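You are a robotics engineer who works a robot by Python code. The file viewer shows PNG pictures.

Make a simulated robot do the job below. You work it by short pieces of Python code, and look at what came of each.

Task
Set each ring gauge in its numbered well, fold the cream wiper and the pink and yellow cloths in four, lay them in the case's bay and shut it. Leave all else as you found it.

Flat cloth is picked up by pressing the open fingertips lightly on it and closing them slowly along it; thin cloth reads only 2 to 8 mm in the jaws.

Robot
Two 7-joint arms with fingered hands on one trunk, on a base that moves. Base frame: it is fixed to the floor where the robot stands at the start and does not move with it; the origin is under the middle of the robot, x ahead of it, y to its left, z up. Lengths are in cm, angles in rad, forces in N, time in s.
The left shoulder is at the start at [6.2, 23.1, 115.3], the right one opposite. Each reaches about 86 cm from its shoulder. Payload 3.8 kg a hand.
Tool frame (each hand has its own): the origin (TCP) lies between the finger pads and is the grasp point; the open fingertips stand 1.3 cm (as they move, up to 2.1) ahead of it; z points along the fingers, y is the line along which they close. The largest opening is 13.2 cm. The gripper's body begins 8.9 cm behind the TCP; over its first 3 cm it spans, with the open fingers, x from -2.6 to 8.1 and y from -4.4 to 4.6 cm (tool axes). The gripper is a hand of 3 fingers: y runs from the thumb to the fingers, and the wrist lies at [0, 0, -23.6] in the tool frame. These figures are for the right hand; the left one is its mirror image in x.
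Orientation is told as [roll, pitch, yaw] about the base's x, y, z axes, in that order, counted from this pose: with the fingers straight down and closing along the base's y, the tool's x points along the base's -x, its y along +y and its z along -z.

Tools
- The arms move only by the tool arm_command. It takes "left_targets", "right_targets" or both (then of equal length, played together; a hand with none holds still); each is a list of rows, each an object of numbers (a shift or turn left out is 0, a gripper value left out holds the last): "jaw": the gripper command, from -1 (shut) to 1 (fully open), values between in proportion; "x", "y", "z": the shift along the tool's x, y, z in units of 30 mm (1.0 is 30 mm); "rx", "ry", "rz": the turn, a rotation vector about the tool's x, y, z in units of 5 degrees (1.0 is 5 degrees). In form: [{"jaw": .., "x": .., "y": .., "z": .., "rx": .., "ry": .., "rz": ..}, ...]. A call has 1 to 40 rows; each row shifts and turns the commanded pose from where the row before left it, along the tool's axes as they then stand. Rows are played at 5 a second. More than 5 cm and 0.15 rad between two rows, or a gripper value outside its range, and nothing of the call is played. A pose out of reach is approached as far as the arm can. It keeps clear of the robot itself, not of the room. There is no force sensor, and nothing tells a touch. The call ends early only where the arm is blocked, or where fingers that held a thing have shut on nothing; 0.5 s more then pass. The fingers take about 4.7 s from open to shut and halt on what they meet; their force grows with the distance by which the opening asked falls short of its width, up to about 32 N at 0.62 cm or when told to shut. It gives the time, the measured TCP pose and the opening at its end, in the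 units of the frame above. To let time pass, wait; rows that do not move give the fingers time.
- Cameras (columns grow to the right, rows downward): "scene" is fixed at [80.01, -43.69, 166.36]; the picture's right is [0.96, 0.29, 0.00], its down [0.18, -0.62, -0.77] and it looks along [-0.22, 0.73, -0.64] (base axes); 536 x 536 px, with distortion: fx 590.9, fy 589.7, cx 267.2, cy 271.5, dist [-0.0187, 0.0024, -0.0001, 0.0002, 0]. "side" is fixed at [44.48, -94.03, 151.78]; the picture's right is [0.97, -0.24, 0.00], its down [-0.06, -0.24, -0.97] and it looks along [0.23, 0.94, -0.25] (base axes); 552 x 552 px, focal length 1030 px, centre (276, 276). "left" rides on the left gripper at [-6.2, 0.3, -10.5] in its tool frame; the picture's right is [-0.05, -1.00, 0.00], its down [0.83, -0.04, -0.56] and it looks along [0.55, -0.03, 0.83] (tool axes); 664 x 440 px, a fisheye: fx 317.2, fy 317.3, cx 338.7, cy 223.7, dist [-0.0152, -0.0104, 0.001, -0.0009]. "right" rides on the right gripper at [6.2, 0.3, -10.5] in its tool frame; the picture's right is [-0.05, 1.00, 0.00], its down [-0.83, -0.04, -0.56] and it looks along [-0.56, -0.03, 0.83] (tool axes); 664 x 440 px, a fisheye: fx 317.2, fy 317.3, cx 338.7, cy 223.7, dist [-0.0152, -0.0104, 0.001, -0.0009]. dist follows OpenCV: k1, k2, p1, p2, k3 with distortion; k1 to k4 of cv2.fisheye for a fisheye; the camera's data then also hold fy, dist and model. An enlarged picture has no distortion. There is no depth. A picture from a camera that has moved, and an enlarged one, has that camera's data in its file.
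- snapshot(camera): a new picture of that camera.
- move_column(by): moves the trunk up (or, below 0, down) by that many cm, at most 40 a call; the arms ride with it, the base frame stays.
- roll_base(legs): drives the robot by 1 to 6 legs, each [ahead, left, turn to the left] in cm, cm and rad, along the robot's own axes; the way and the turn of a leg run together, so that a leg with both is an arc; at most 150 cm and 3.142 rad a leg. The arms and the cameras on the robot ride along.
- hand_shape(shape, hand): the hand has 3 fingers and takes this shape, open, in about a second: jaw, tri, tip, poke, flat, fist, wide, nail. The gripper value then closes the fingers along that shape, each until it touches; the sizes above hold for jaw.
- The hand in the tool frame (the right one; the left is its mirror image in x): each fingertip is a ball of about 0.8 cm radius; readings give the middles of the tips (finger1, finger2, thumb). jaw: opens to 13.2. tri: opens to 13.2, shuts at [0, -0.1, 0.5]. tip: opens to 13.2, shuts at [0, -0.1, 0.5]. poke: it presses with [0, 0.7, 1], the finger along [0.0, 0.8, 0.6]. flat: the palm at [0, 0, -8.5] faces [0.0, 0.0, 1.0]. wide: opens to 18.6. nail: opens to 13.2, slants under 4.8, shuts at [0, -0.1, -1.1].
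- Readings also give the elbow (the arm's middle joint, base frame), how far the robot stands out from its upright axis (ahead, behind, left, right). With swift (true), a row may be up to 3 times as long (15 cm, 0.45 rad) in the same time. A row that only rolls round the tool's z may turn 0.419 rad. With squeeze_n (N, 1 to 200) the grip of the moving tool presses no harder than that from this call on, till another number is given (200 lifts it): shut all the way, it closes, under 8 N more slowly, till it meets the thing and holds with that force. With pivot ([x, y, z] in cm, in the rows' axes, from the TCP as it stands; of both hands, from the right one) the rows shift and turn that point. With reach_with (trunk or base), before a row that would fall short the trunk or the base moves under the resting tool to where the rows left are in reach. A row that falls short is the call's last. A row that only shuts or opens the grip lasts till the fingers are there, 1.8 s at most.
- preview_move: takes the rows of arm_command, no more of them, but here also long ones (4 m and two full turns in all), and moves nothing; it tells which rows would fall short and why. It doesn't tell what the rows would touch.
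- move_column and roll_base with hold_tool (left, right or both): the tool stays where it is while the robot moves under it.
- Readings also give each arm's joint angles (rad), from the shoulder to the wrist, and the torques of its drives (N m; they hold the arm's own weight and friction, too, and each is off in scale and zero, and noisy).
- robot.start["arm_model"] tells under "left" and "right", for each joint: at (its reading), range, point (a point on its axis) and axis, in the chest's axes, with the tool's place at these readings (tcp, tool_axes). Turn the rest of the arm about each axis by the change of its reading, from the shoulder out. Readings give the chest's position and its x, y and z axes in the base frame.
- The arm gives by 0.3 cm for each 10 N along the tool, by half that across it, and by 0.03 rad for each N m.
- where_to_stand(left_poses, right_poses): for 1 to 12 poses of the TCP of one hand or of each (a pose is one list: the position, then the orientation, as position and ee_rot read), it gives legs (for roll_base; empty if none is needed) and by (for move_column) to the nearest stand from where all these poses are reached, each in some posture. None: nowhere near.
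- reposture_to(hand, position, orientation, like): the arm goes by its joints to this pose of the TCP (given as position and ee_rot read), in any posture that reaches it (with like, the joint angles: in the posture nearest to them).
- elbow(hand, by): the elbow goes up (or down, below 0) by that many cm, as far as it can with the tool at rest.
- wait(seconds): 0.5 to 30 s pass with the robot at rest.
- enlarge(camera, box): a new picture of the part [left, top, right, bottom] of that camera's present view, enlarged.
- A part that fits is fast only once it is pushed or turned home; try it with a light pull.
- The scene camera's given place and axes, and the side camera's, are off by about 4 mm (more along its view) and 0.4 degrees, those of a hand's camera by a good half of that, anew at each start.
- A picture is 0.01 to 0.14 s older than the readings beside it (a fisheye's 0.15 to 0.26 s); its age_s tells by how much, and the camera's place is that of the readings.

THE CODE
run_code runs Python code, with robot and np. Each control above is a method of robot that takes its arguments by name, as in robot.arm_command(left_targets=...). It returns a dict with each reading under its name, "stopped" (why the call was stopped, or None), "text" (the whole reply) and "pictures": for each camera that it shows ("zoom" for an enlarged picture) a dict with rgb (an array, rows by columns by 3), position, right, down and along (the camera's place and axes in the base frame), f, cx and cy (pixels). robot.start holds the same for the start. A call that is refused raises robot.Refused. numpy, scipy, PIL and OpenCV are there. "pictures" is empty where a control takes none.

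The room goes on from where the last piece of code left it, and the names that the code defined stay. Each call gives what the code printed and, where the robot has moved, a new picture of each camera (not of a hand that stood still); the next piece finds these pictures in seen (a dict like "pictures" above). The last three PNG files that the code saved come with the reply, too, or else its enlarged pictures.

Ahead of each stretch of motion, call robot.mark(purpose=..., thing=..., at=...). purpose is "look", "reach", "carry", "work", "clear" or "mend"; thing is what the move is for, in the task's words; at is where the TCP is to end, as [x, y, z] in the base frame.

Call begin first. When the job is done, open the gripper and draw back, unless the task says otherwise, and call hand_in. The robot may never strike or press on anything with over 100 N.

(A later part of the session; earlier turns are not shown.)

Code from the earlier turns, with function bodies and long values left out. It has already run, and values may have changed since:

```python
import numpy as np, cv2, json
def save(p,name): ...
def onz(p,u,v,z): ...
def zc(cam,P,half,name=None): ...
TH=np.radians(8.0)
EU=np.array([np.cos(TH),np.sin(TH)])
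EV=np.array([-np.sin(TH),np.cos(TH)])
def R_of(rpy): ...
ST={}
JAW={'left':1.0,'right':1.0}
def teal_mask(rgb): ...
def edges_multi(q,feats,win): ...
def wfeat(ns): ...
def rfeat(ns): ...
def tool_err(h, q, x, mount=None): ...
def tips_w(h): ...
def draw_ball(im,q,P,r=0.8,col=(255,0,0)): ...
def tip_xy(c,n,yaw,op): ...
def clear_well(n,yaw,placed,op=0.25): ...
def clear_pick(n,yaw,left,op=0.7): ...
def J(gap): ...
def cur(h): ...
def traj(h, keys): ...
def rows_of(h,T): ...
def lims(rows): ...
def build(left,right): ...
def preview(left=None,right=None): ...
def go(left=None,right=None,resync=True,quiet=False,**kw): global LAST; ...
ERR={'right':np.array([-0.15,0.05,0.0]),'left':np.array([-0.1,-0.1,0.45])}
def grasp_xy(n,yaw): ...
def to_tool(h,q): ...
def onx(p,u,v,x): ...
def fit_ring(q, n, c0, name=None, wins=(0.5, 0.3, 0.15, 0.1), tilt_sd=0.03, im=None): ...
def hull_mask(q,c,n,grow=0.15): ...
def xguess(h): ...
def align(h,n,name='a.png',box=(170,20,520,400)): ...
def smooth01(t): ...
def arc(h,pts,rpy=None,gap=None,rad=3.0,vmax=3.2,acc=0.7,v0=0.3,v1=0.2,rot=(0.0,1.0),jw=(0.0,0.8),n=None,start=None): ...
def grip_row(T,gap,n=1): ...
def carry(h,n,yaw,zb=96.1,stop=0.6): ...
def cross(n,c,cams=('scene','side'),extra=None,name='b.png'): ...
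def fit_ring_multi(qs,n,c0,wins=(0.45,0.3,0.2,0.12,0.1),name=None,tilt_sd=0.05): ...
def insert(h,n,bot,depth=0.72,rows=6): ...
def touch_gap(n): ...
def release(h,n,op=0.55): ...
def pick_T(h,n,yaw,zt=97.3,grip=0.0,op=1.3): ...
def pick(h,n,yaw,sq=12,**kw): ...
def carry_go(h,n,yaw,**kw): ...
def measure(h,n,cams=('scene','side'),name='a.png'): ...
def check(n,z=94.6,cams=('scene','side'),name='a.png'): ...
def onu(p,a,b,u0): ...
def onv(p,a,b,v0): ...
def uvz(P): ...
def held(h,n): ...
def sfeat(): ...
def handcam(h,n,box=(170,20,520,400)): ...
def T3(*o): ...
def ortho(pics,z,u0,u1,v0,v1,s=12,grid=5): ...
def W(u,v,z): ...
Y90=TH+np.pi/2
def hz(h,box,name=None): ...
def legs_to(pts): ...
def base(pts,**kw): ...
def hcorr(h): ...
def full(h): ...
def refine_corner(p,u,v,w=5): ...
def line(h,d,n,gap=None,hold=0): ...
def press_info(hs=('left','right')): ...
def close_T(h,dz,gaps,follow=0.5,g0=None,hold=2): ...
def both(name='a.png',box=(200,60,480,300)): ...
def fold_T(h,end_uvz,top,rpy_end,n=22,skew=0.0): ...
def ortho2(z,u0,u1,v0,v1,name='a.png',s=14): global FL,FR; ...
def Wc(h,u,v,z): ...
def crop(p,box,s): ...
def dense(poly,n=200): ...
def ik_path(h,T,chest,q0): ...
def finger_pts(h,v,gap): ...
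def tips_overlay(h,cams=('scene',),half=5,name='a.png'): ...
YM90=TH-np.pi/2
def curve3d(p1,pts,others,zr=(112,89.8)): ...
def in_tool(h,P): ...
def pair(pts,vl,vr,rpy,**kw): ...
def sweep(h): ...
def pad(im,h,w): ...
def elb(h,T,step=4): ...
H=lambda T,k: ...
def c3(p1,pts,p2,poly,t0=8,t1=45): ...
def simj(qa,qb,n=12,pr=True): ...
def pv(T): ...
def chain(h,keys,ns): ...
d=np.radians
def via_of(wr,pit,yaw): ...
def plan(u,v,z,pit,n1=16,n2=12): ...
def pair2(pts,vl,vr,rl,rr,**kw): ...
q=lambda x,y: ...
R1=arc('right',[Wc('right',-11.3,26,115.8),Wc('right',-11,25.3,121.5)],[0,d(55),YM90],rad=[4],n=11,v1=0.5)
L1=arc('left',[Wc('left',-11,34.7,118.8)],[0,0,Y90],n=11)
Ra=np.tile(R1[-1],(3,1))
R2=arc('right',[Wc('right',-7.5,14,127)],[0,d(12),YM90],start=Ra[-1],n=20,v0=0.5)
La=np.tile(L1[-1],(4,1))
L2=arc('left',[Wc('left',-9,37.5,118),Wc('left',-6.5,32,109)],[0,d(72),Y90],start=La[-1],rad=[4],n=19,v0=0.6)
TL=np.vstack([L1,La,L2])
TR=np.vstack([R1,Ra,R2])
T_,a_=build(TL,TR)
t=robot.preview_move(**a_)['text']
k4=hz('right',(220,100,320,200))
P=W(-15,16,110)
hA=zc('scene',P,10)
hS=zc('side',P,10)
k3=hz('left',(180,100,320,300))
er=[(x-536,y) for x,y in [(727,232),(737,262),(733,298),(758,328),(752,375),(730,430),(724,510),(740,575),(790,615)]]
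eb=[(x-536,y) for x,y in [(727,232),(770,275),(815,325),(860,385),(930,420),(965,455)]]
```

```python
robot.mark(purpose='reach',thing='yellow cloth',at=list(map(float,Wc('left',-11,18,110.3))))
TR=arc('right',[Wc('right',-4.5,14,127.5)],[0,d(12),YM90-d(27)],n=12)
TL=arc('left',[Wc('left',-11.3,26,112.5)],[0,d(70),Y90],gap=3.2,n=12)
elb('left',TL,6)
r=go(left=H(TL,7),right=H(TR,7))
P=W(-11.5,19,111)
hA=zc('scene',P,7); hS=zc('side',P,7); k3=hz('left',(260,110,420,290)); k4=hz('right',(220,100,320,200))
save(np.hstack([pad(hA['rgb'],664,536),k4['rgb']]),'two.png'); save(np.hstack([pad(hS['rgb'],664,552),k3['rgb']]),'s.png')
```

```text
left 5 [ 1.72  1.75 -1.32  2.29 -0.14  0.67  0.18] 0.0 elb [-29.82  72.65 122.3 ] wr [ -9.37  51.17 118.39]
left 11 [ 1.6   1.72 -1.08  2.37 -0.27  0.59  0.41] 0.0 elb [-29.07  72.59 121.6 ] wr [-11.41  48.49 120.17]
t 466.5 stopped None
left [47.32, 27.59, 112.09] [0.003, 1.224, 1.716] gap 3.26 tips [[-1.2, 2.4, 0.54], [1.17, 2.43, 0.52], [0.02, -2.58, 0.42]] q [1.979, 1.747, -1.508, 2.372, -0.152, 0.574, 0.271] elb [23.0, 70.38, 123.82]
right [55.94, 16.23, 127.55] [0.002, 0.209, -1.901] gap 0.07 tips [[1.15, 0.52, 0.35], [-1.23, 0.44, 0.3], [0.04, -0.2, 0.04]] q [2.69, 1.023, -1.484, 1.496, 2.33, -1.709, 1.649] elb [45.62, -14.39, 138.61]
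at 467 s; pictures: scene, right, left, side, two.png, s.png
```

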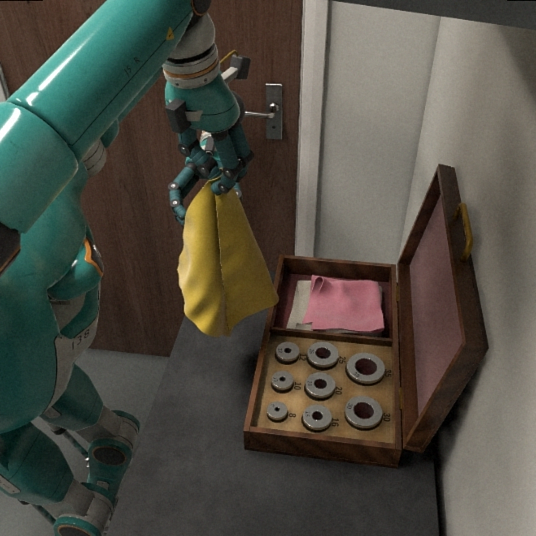

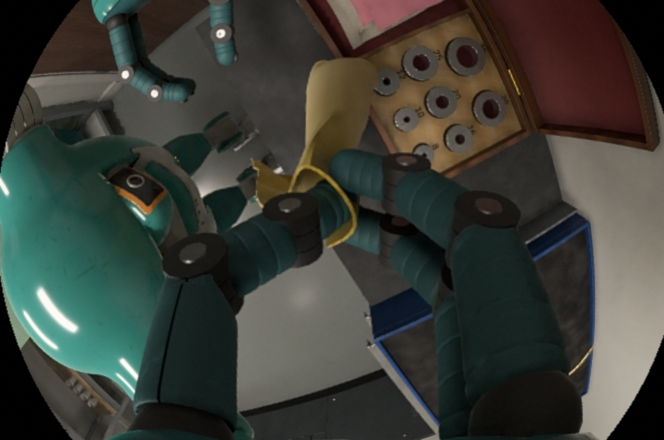

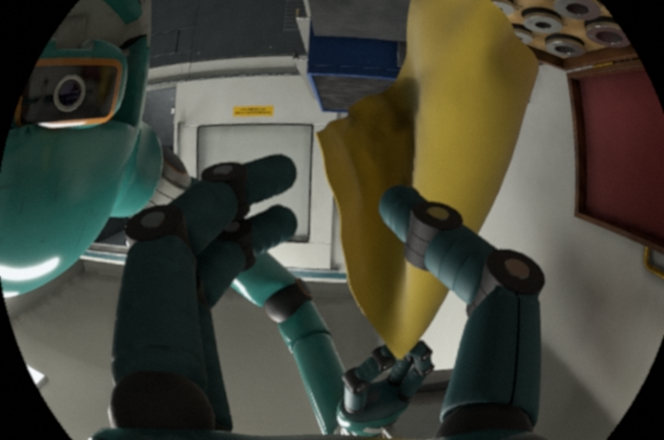

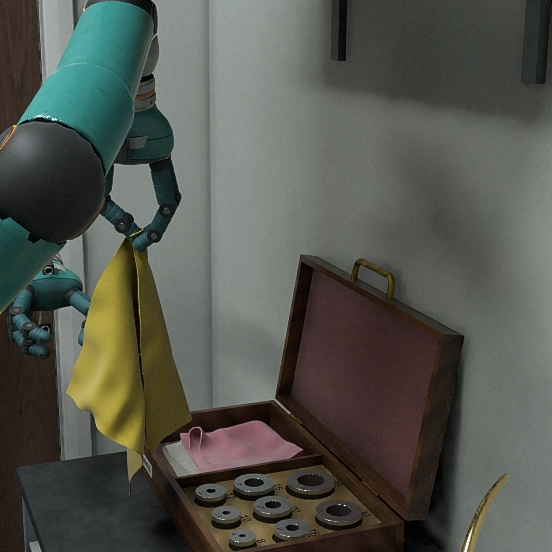

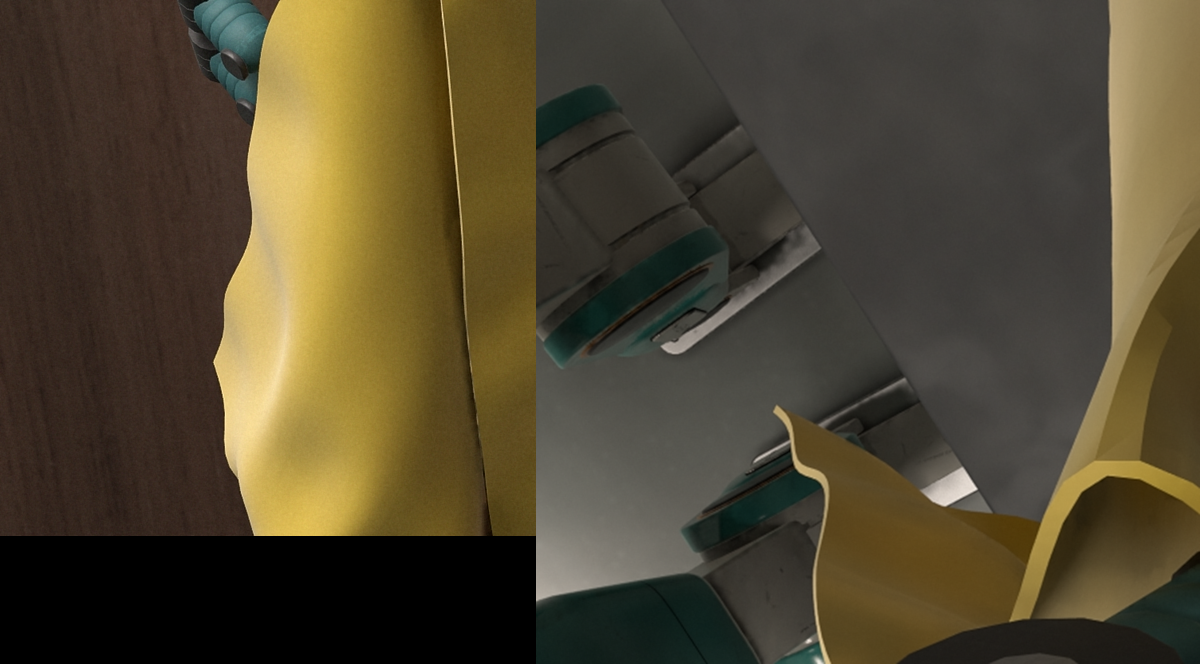

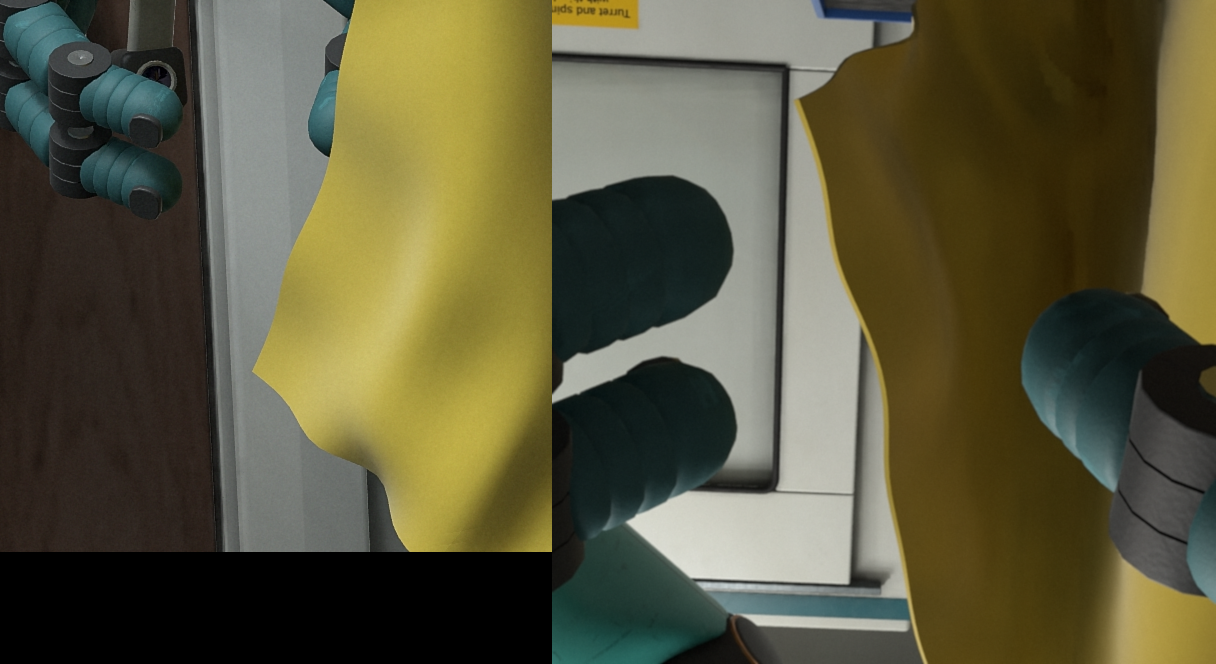

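```python
print('T1',T3((hA,213,362),(k4,776-536,407),(hS,253,371),(k3,797-552,100)))
er=[(x-536,y) for x,y in [(776,407),(789,425),(795,463),(825,483),(824,530),(814,600),(826,660)]]
print('up'); c3(k3,[(820-552,180),(835-552,255),(862-552,325)],k4,er,t0=14,t1=25)
eb=[(x-536,y) for x,y in [(776,407),(830,435),(890,465),(950,508),(1030,520)]]
print('bottom'); c3(k3,[(830-552,82),(846-552,58),(910-552,38)],k4,eb,t0=14,t1=28)
```

```text
T1 (array([-12.61,  16.92, 109.52]), [0.05, 0.05, 0.03, 0.06])
up
(268, 180) [-12.12  16.53 111.  ] 0.0
(283, 255) [-11.78  16.25 112.43] 0.1
(310, 325) [-11.18  15.71 113.88] 0.2
bottom
(278, 82) [-12.02  15.86 109.17] 0.2
(294, 58) [-11.74  15.1  108.66] 0.1
(358, 38) [-10.42  13.27 108.05] 2.1
at 467 s; pictures: none, as the robot has not moved
```

```python
G=Wc('left',-11.4,15.05,110.66); Rg=R_of([0,d(70),Y90])
T1=arc('left',[G-4*Rg[:,2]+np.r_[-0.4*EU,0],G],[0,d(70),Y90],gap=3.0,rad=[2],vmax=1.5)
elb('left',T1,4)
T2=np.tile(T1[-1],(7,1)); T2[:,6]=[J(g) for g in (2.3,1.6,0.9,0.3,0,0,0)]
r=go(left=np.vstack([T1,T2]),squeeze_n=25)
k3=hz('left',(230,100,450,300)); hS=zc('side',W(-11,15,111),7)
save(np.hstack([pad(hS['rgb'],664,552),k3['rgb']]),'two.png')
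```

```text
left 3 [ 1.9   1.6  -1.37  2.41 -0.33  0.42  0.49] 0.0 elb [-25.11  70.55 123.03] wr [-11.73  43.99 119.84]
left 7 [ 1.97  1.41 -1.43  2.4  -0.61  0.25  0.77] 0.0 elb [-19.77  67.14 123.14] wr [-11.64  38.69 118.74]
left 9 [ 1.98  1.36 -1.46  2.39 -0.68  0.22  0.84] 0.0 elb [-18.64  66.18 123.19] wr [-11.51  37.54 118.33]
t 471.3 stopped None
left [48.63, 16.65, 110.28] [-0.004, 1.224, 1.709] gap 0.33 tips [[-1.21, 0.67, 0.37], [1.17, 0.61, 0.32], [-0.03, -0.5, 0.21]] q [2.114, 1.365, -1.614, 2.396, -0.332, 0.175, 0.503] elb [34.19, 65.4, 125.29]
at 471 s; pictures: scene, left, side, two.png
```

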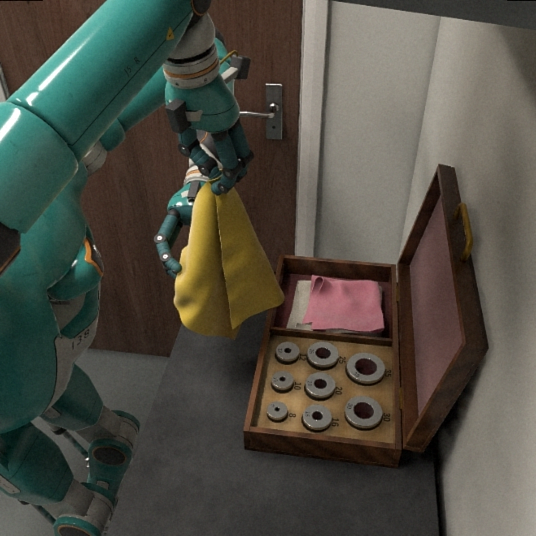

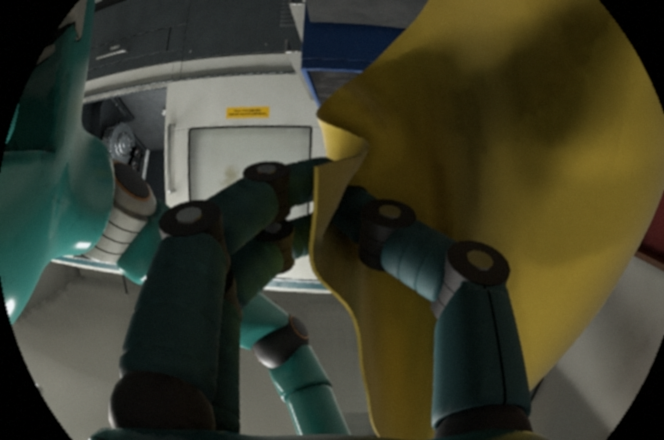

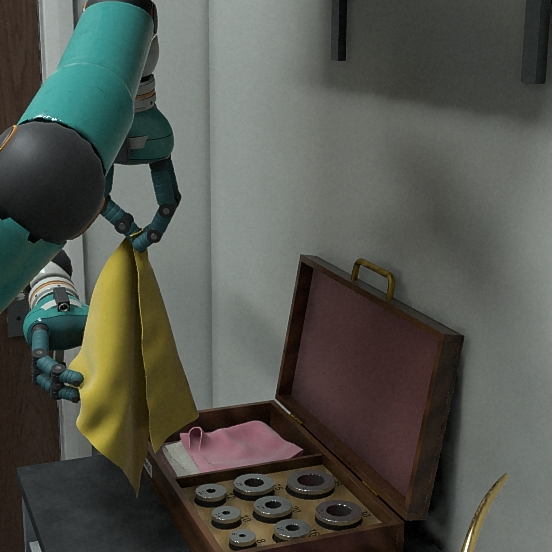

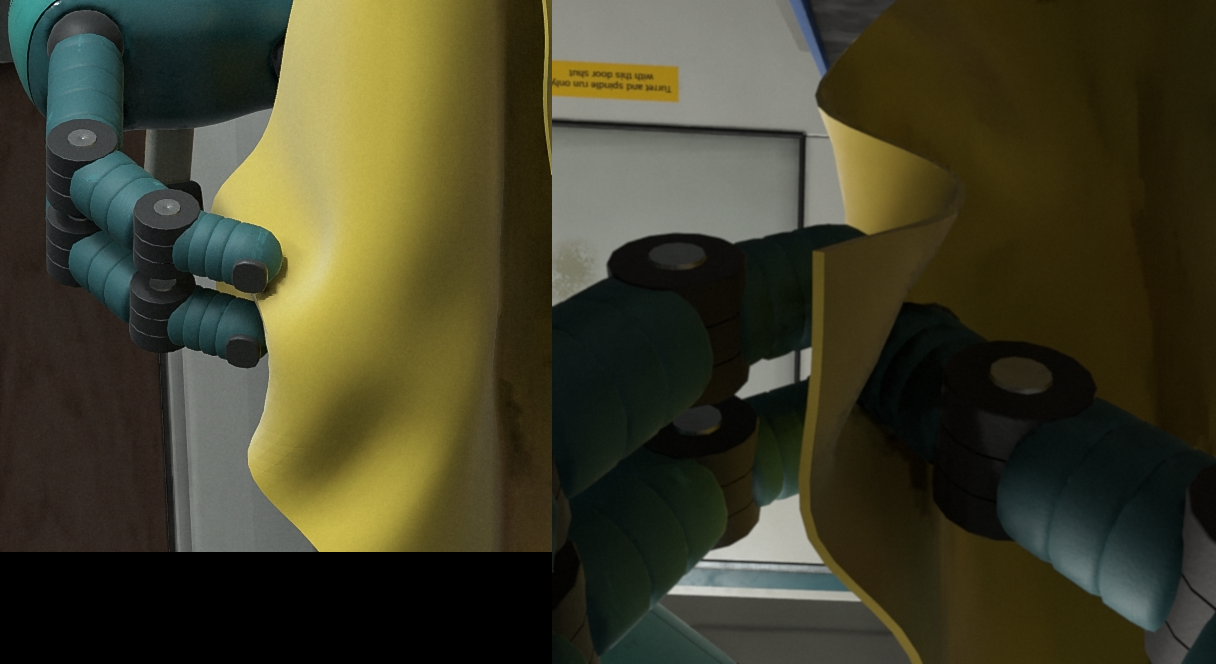

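```python
n=22
TL=arc('left',[Wc('left',-12,26.5,116),Wc('left',-19.5,27.7,124)],[0,0,Y90],rad=[5],n=n,rot=(0.1,0.95))
TR=arc('right',[Wc('right',-10,12.5,126),Wc('right',-19.5,7.1,124)],[0,0,YM90],rad=[4],n=n)
print(np.round(np.linalg.norm(TL[:,:3]+ERR['left']-TR[:,:3]-ERR['right'],axis=1),1))
elb('left',TL,6)
T_,a_=build(TL,TR); t=robot.preview_move(**a_)['text']; print(t)
if t.startswith('every row'):
    robot.mark(purpose='work',thing='yellow cloth',at=list(map(float,TL[-1,:3])))
    r=go(left=H(TL,2),right=H(TR,2))
    P=W(-19.5,17,113); hA=zc('scene',P,17); k1=hz('left',(200,40,480,420))
    save(np.hstack([pad(hA['rgb'],664,536),k1['rgb']]),'two.png')
```

```text
[18.1 17.7 17.3 16.8 16.2 15.8 15.6 15.7 16.2 16.8 17.5 18.  18.4 18.7 19.  19.3 19.6 19.9 20.2 20.4 20.5 20.6]
left 5 [ 2.18  1.5  -1.54  2.38 -0.56  0.43  0.83] 0.0 elb [-22.94  68.04 126.44] wr [-11.82  40.48 123.09]
left 11 [ 2.25  1.46 -1.12  2.19 -0.74  1.25  1.33] 0.0 elb [-22.92  66.81 128.82] wr [-14.18  39.59 137.57]
left 17 [ 2.6   1.15 -1.19  1.98 -0.67  1.74  1.57] 0.0 elb [-20.45  57.98 136.53] wr [-18.56  29.68 146.01]
left 21 [ 2.66  1.11 -1.23  1.94 -0.63  1.8   1.59] 0.02 elb [-20.94  56.42 138.03] wr [-19.62  27.99 147.2 ]
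every row is in reach
left fingertips at the last pose, as now bent (base frame): [[38.1, 29.3, 123.2], [38.5, 26.9, 123.3], [39.5, 28.2, 123.4]]
right fingertips at the last pose, as now bent (base frame): [[42.3, 8.6, 123.6], [42.6, 6.2, 123.6], [41.8, 7.3, 123.9]]
t 478.8 stopped None
left [39.01, 28.15, 123.59] [0.0, 0.003, 1.703] gap 0.33 tips [[-1.21, 0.71, 0.32], [1.17, 0.61, 0.32], [0.0, -0.37, 0.0]] q [2.763, 1.129, -1.358, 1.937, -0.604, 1.758, 1.51] elb [31.81, 56.08, 139.2]
right [41.99, 7.36, 124.01] [-0.007, 0.002, -1.431] gap 0.0 tips [[1.16, 0.41, 0.35], [-1.19, 0.43, 0.37], [0.05, -0.07, -0.01]] q [2.69, 1.229, -1.262, 1.974, 2.539, -1.841, 1.539] elb [43.4, -20.69, 137.3]
at 479 s; pictures: scene, right, left, side, two.png
```

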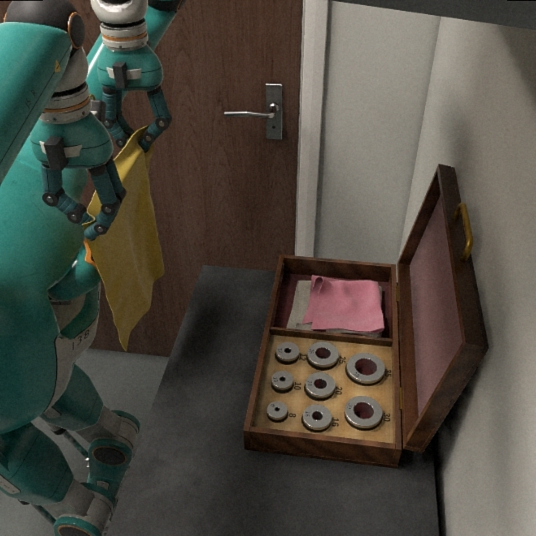

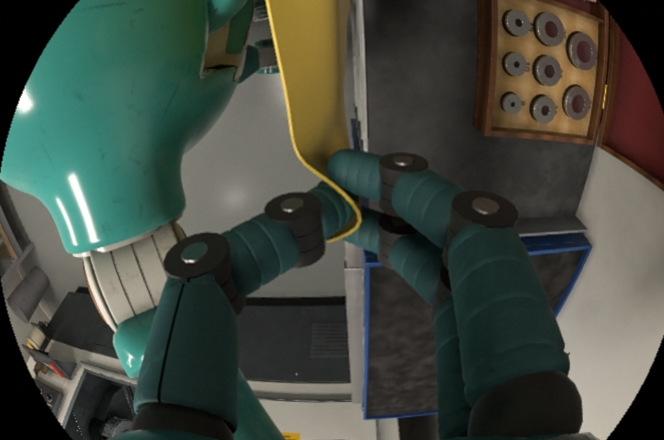

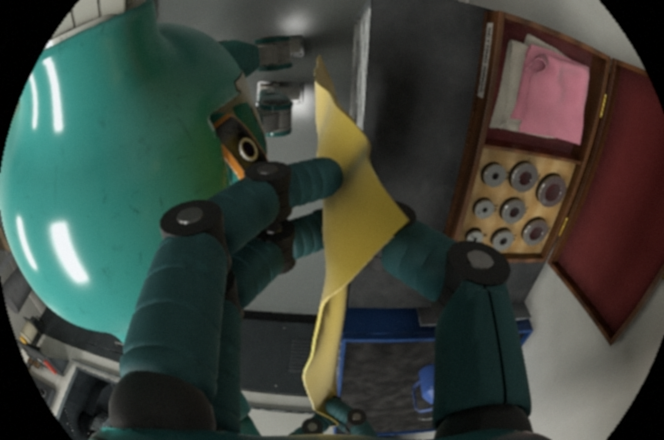

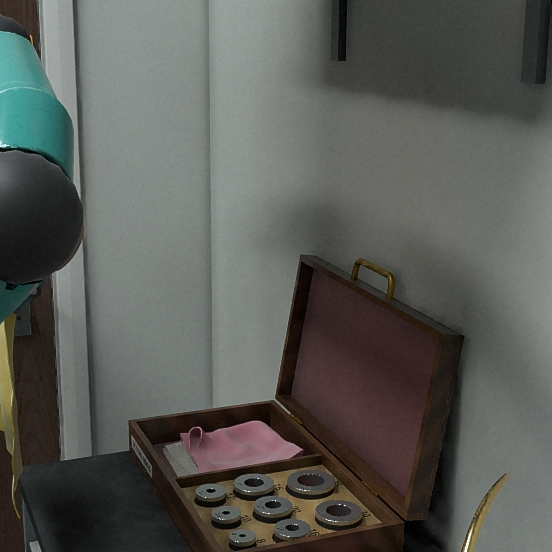

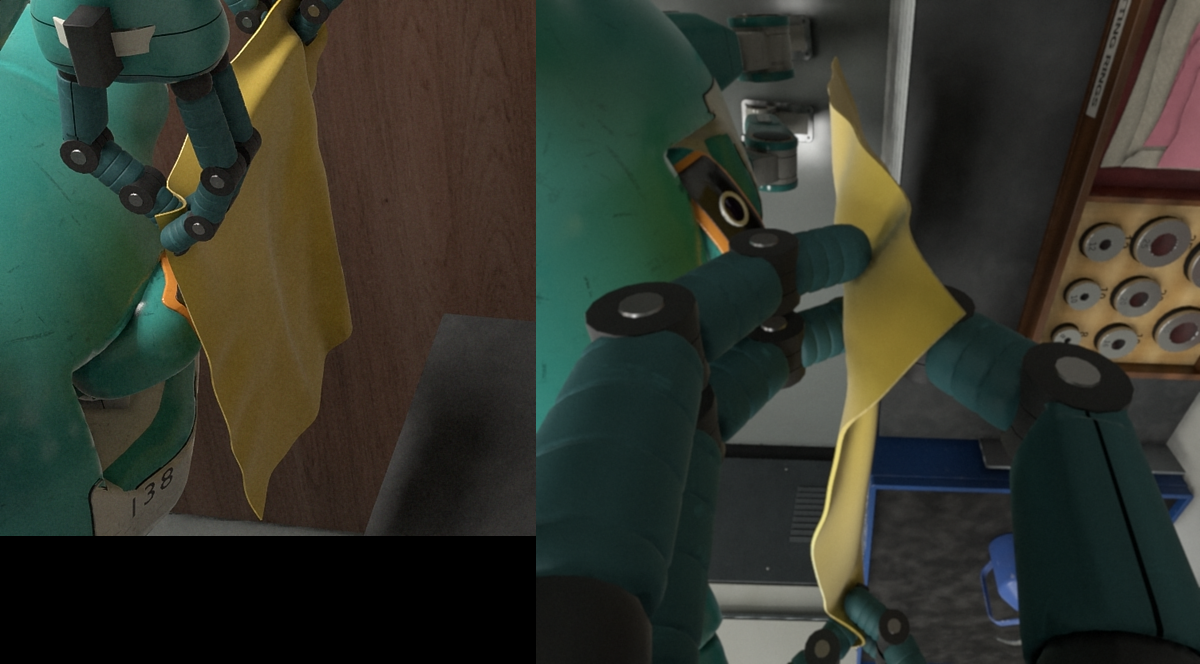

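```python
robot.mark(purpose='carry',thing='yellow cloth',at=list(map(float,W(-19.5,-55,124))))
r=base([(-45.6,-25),(-45.6,-63)])
print(uvz(ST['left_position']),uvz(ST['right_position']))
```

```text
t 486.6 stopped None
left [50.91, -53.48, 123.57] [0.002, 0.002, 1.7] gap 0.33 tips [[-1.21, 0.71, 0.32], [1.17, 0.61, 0.32], [0.0, -0.37, 0.0]] q [2.763, 1.127, -1.358, 1.937, -0.604, 1.758, 1.51] elb [43.8, -25.41, 139.2]
right [53.85, -74.21, 124.0] [-0.007, 0.003, -1.436] gap 0.0 tips [[1.16, 0.41, 0.35], [-1.19, 0.43, 0.37], [0.05, -0.07, -0.01]] q [2.69, 1.227, -1.262, 1.974, 2.539, -1.841, 1.539] elb [55.19, -102.21, 137.31]
base uv [-44.9 -63.1] heading 8.42 out [31.0, 28.0, 44.0, 47.0]
[-19.06 -54.46 123.57] [-19.04 -75.39 124.  ]
at 487 s; pictures: scene, right, left, side
```

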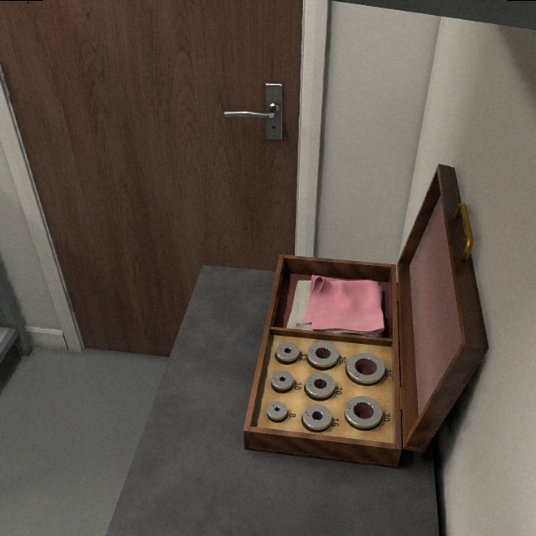

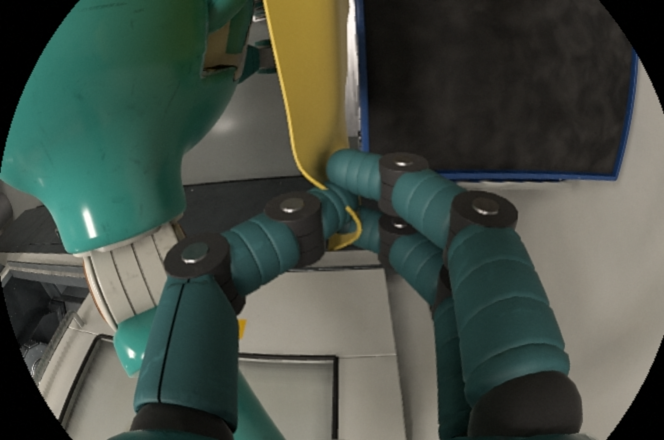

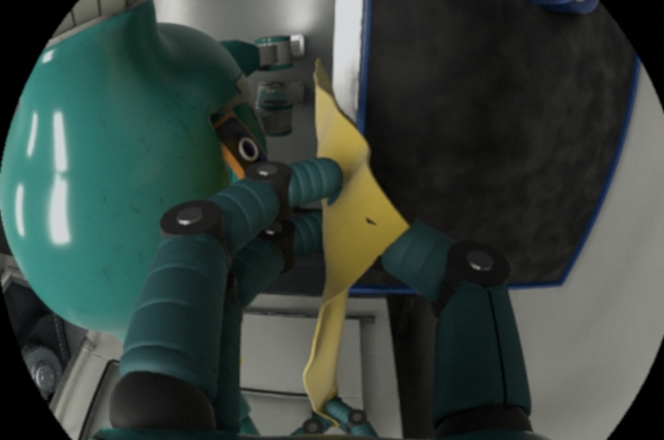

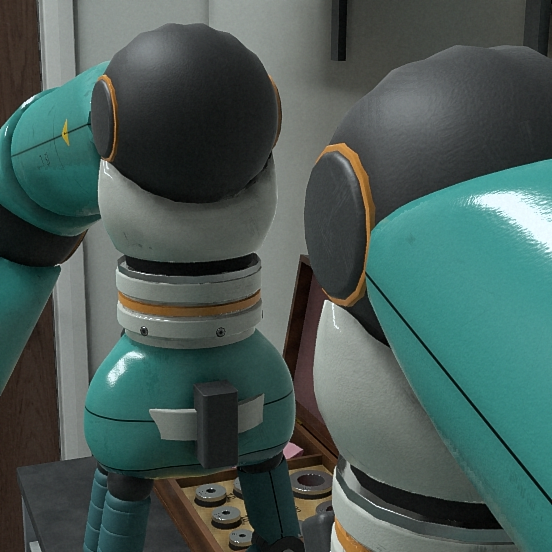

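```python
TL,TR=pair2([(-21.5,121),(-21.5,114.5),(-9,110),(4,102),(14.5,99.8)],-54.8,-75.5,[0,0,Y90],[0,0,YM90],rad=[2.5,3.2,6,6],vmax=2.0,acc=0.45)
print(len(TL))
robot.mark(purpose='work',thing='yellow cloth',at=list(map(float,TL[-1,:3])))
r=go(left=TL,right=TR)
sL=full('left'); sR=full('right')
k1=hz('left',(0,0,440,440)); k2=hz('right',(0,0,440,330))
save(np.hstack([k1['rgb'],k2['rgb']]),'two.png')
save(ortho([k2,k1,sR,sL],96.25,-18,22,-84,-46,18),'o.png')
```

```text
31
t 492.9 stopped None
left [83.98, -48.78, 99.41] [-0.002, -0.003, 1.707] gap 0.33 tips [[-1.21, 0.71, 0.32], [1.17, 0.61, 0.32], [0.0, -0.37, 0.0]] q [2.131, 0.712, -1.587, 1.129, -1.223, 1.524, 0.824] elb [59.19, -32.1, 123.51]
right [87.11, -69.63, 99.77] [-0.005, 0.002, -1.431] gap 0.0 tips [[1.16, 0.41, 0.35], [-1.19, 0.43, 0.37], [0.05, -0.07, -0.01]] q [2.101, 0.831, -1.56, 1.194, 1.901, -1.543, 0.798] elb [67.4, -92.01, 123.41]
at 493 s; pictures: scene, right, left, side, two.png, o.png
```

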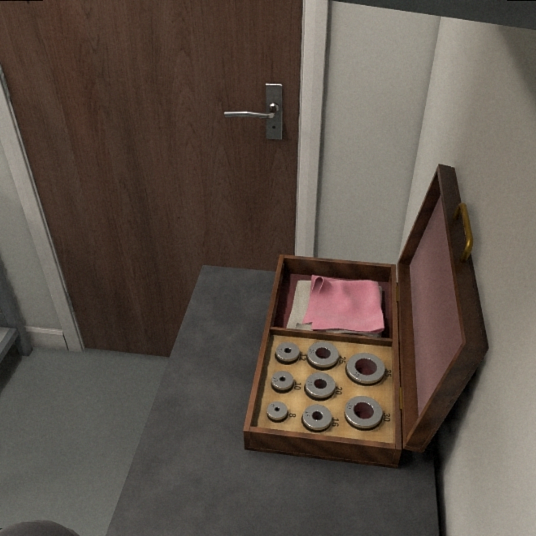

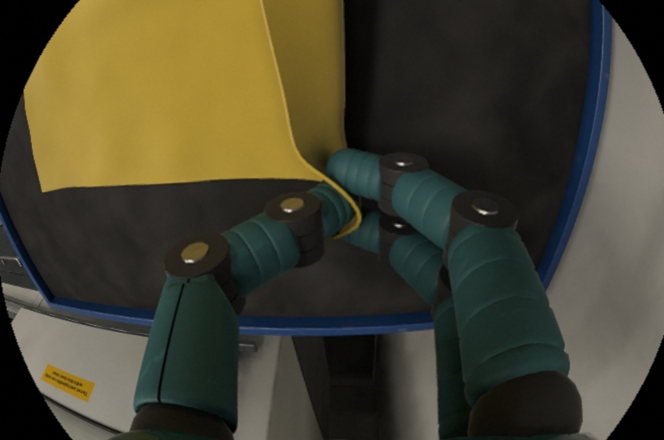

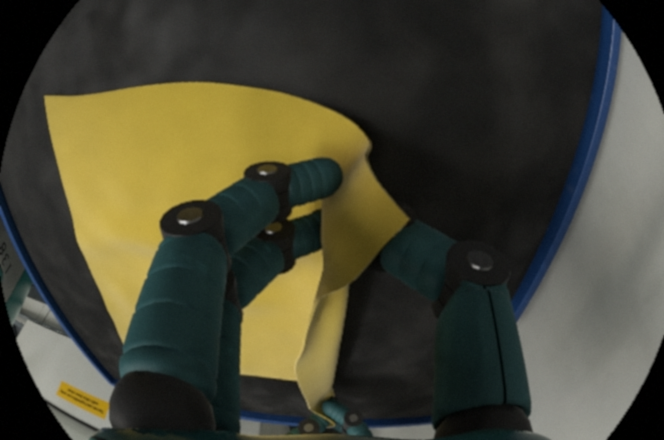

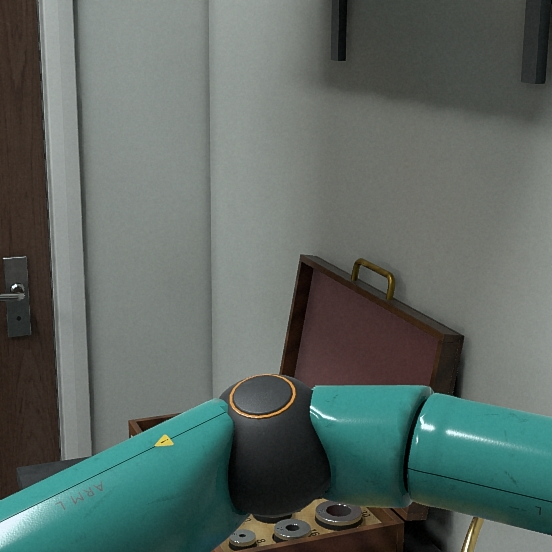

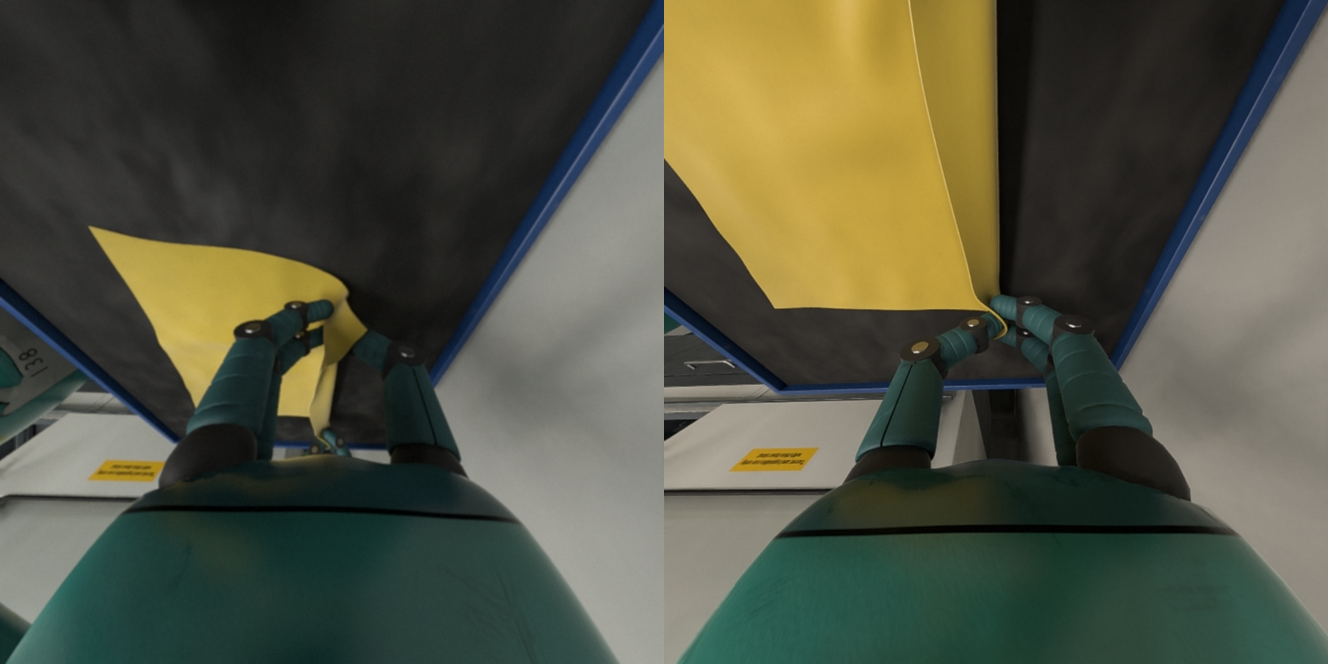

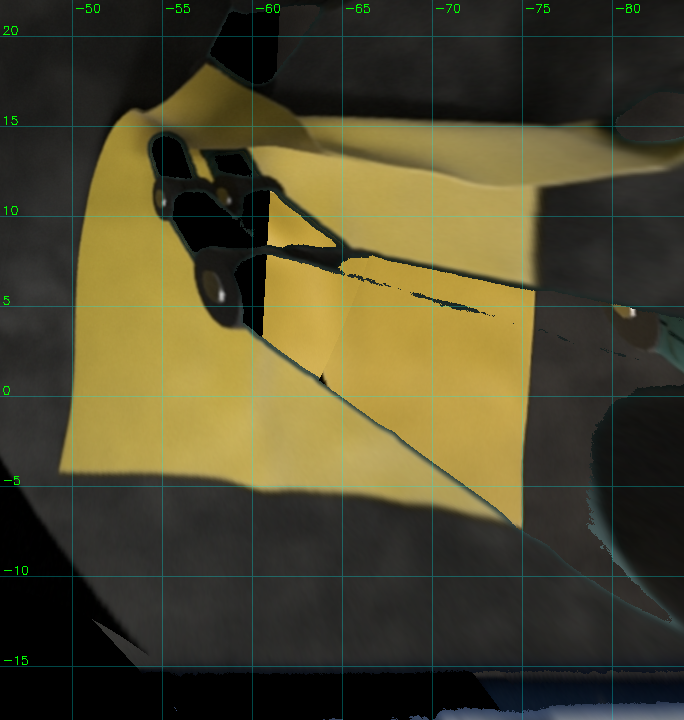

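```python
print('near-left',uvz(onz(k1,89,226,96.25)),'near-right',uvz(onz(k2,776-664,307,96.25)))
TL=fold_T('left',(0.5,-53.5,98.5),5.3,[-d(15),0,Y90-d(5)],n=20)
TR=fold_T('right',(-4.6,-74.3,98.5),6,[d(15),0,YM90-d(5)],n=20)
print(np.round(np.linalg.norm(TL[:,:3]+ERR['left']-TR[:,:3]-ERR['right'],axis=1),1))
robot.mark(purpose='work',thing='yellow cloth',at=list(map(float,TL[-1,:3])))
r=go(left=TL,right=TR)
sL=full('left'); sR=full('right')
k1=hz('left',(200,60,520,380)); k2=hz('right',(200,0,560,330))
save(np.hstack([k1['rgb'],k2['rgb']]),'two.png')
```

```text
near-left [ -4.08 -49.29  96.25] near-right [ -7.02 -74.87  96.25]
[20.7 20.7 20.7 20.7 20.7 20.7 20.8 20.8 20.9 20.9 21.  21.1 21.1 21.2 21.3 21.3 21.3 21.4 21.4 21.4 21.4 21.4]
t 497.4 stopped None
left [70.02, -49.7, 98.17] [-0.265, 0.007, 1.623] gap 0.33 tips [[-1.21, 0.71, 0.32], [1.17, 0.61, 0.32], [0.0, -0.37, 0.0]] q [2.227, 1.077, -1.625, 2.11, -1.511, 1.262, 1.405] elb [52.71, -22.91, 127.4]
right [68.2, -71.05, 98.5] [0.269, 0.0, -1.517] gap 0.0 tips [[1.16, 0.41, 0.35], [-1.19, 0.43, 0.37], [0.05, -0.07, -0.01]] q [2.243, 1.138, -1.587, 2.297, 1.628, -1.346, 1.721] elb [63.21, -100.62, 127.91]
at 497 s; pictures: scene, right, left, side, two.png
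```

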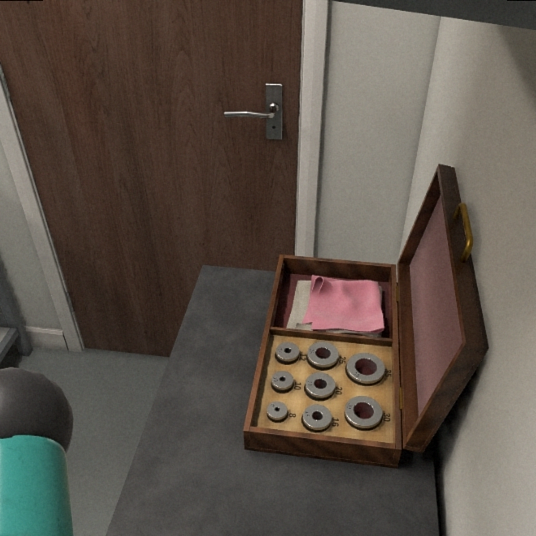

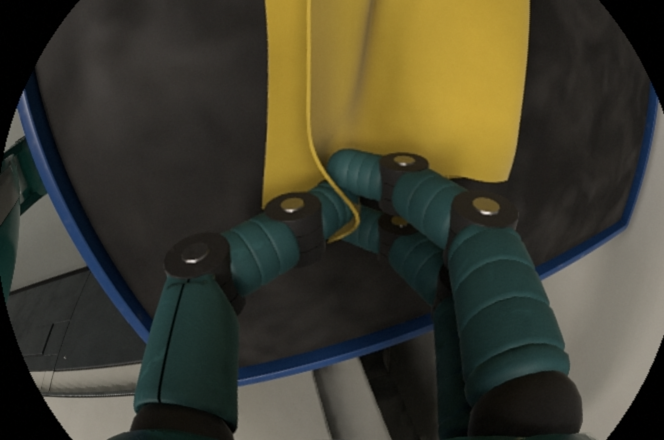

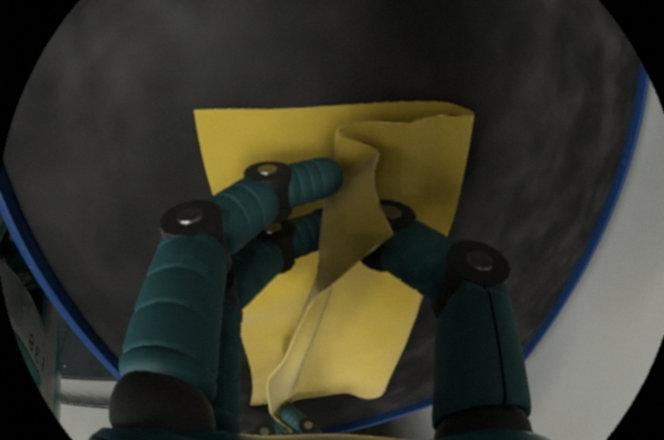

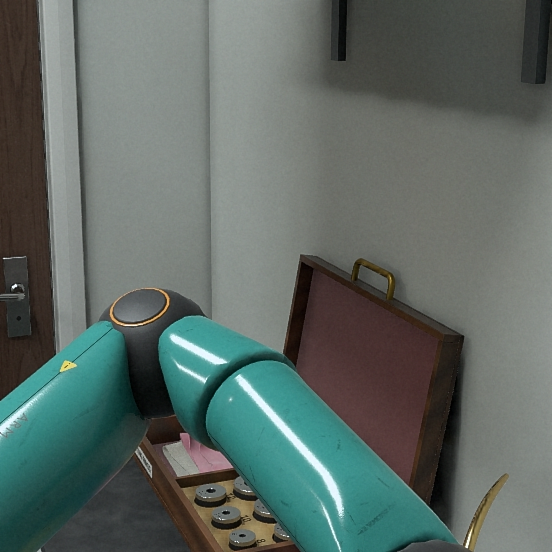

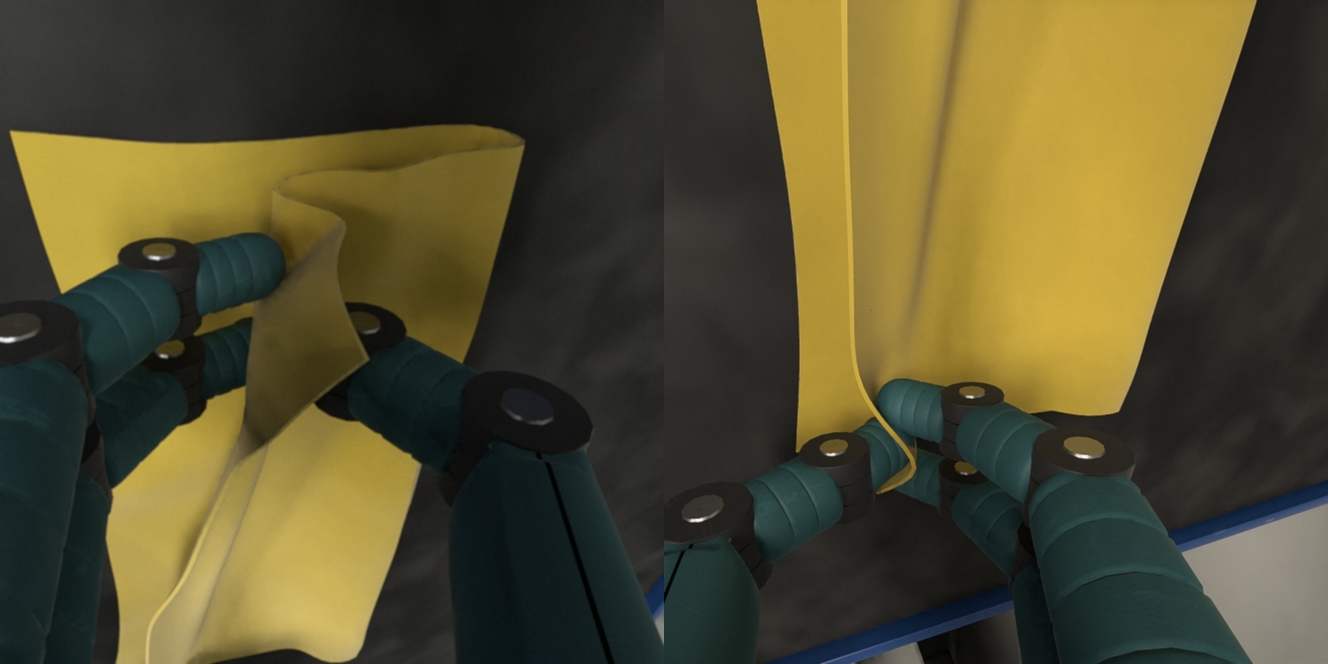

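```python
def sweep2(h,L,dv=0.0,n=9):
    s=np.r_[cur(h),JAW[h]]; T=np.tile(s,(n,1))
    T[:,6]=[J(g) for g in (1.3,1.3,1.8,2.3,2.8,3.2,3.2,3.2,3.2)]
    f=np.array([0,0.05,0.17,0.33,0.5,0.66,0.8,0.92,1.0])
    T[:,:2]+=np.outer(f,-L*EU+dv*EV); T[:,2]+=[0,0,0,0,0,0.05,0.2,0.6,1.3]
    return T
SL=sweep2('left',6.2,1.4); SR=sweep2('right',3.9)
n=20
TL=arc('left',[SL[-1,:3]+np.r_[-0.7*EU,4.5],Wc('left',0,-62.5,103.5)],[d(2),0,TH-d(5)],gap=4.6,rad=[3],start=SL[-1],n=n,rot=(0.12,1.0),v0=1.0)
TR=arc('right',[SR[-1,:3]+np.r_[-0.7*EU,4.5],Wc('right',-10.5,-81,107)],[0,d(40),YM90],gap=4.0,rad=[3],start=SR[-1],n=n,rot=(0.15,1.0),v0=1.0)
robot.mark(purpose='reach',thing='yellow cloth',at=list(map(float,Wc('left',0,-62.5,97.5))))
r=go(left=H(np.vstack([SL,TL]),2),right=H(np.vstack([SR,TR]),2))
k1=hz('left',(60,0,600,260)); k2=hz('right',(250,0,620,120))
save(np.hstack([k1['rgb'],k2['rgb']]),'two.png')
save(np.hstack([ortho([k1],96.5,-11,11,-80,-45,19,grid=2),ortho([k2],96.5,-11,11,-80,-45,19,grid=2)]),'o.png')
```

```text
t 504.4 stopped None
left [70.83, -58.39, 103.02] [0.035, 0.004, 0.059] gap 4.55 tips [[-1.25, 3.04, 0.57], [1.16, 2.99, 0.52], [-0.03, -3.23, 0.45]] q [2.208, 0.74, -1.415, 1.646, -1.213, 1.583, -0.286] elb [58.3, -32.11, 126.21]
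right [63.19, -78.76, 106.96] [0.0, 0.695, -1.436] gap 3.85 tips [[1.19, 2.79, 0.45], [-1.17, 2.75, 0.64], [-0.04, -2.92, 0.43]] q [2.049, 1.888, -1.442, 2.288, 2.447, -1.068, 0.723] elb [46.49, -117.09, 124.0]
at 504 s; pictures: scene, right, left, side, two.png, o.png
```

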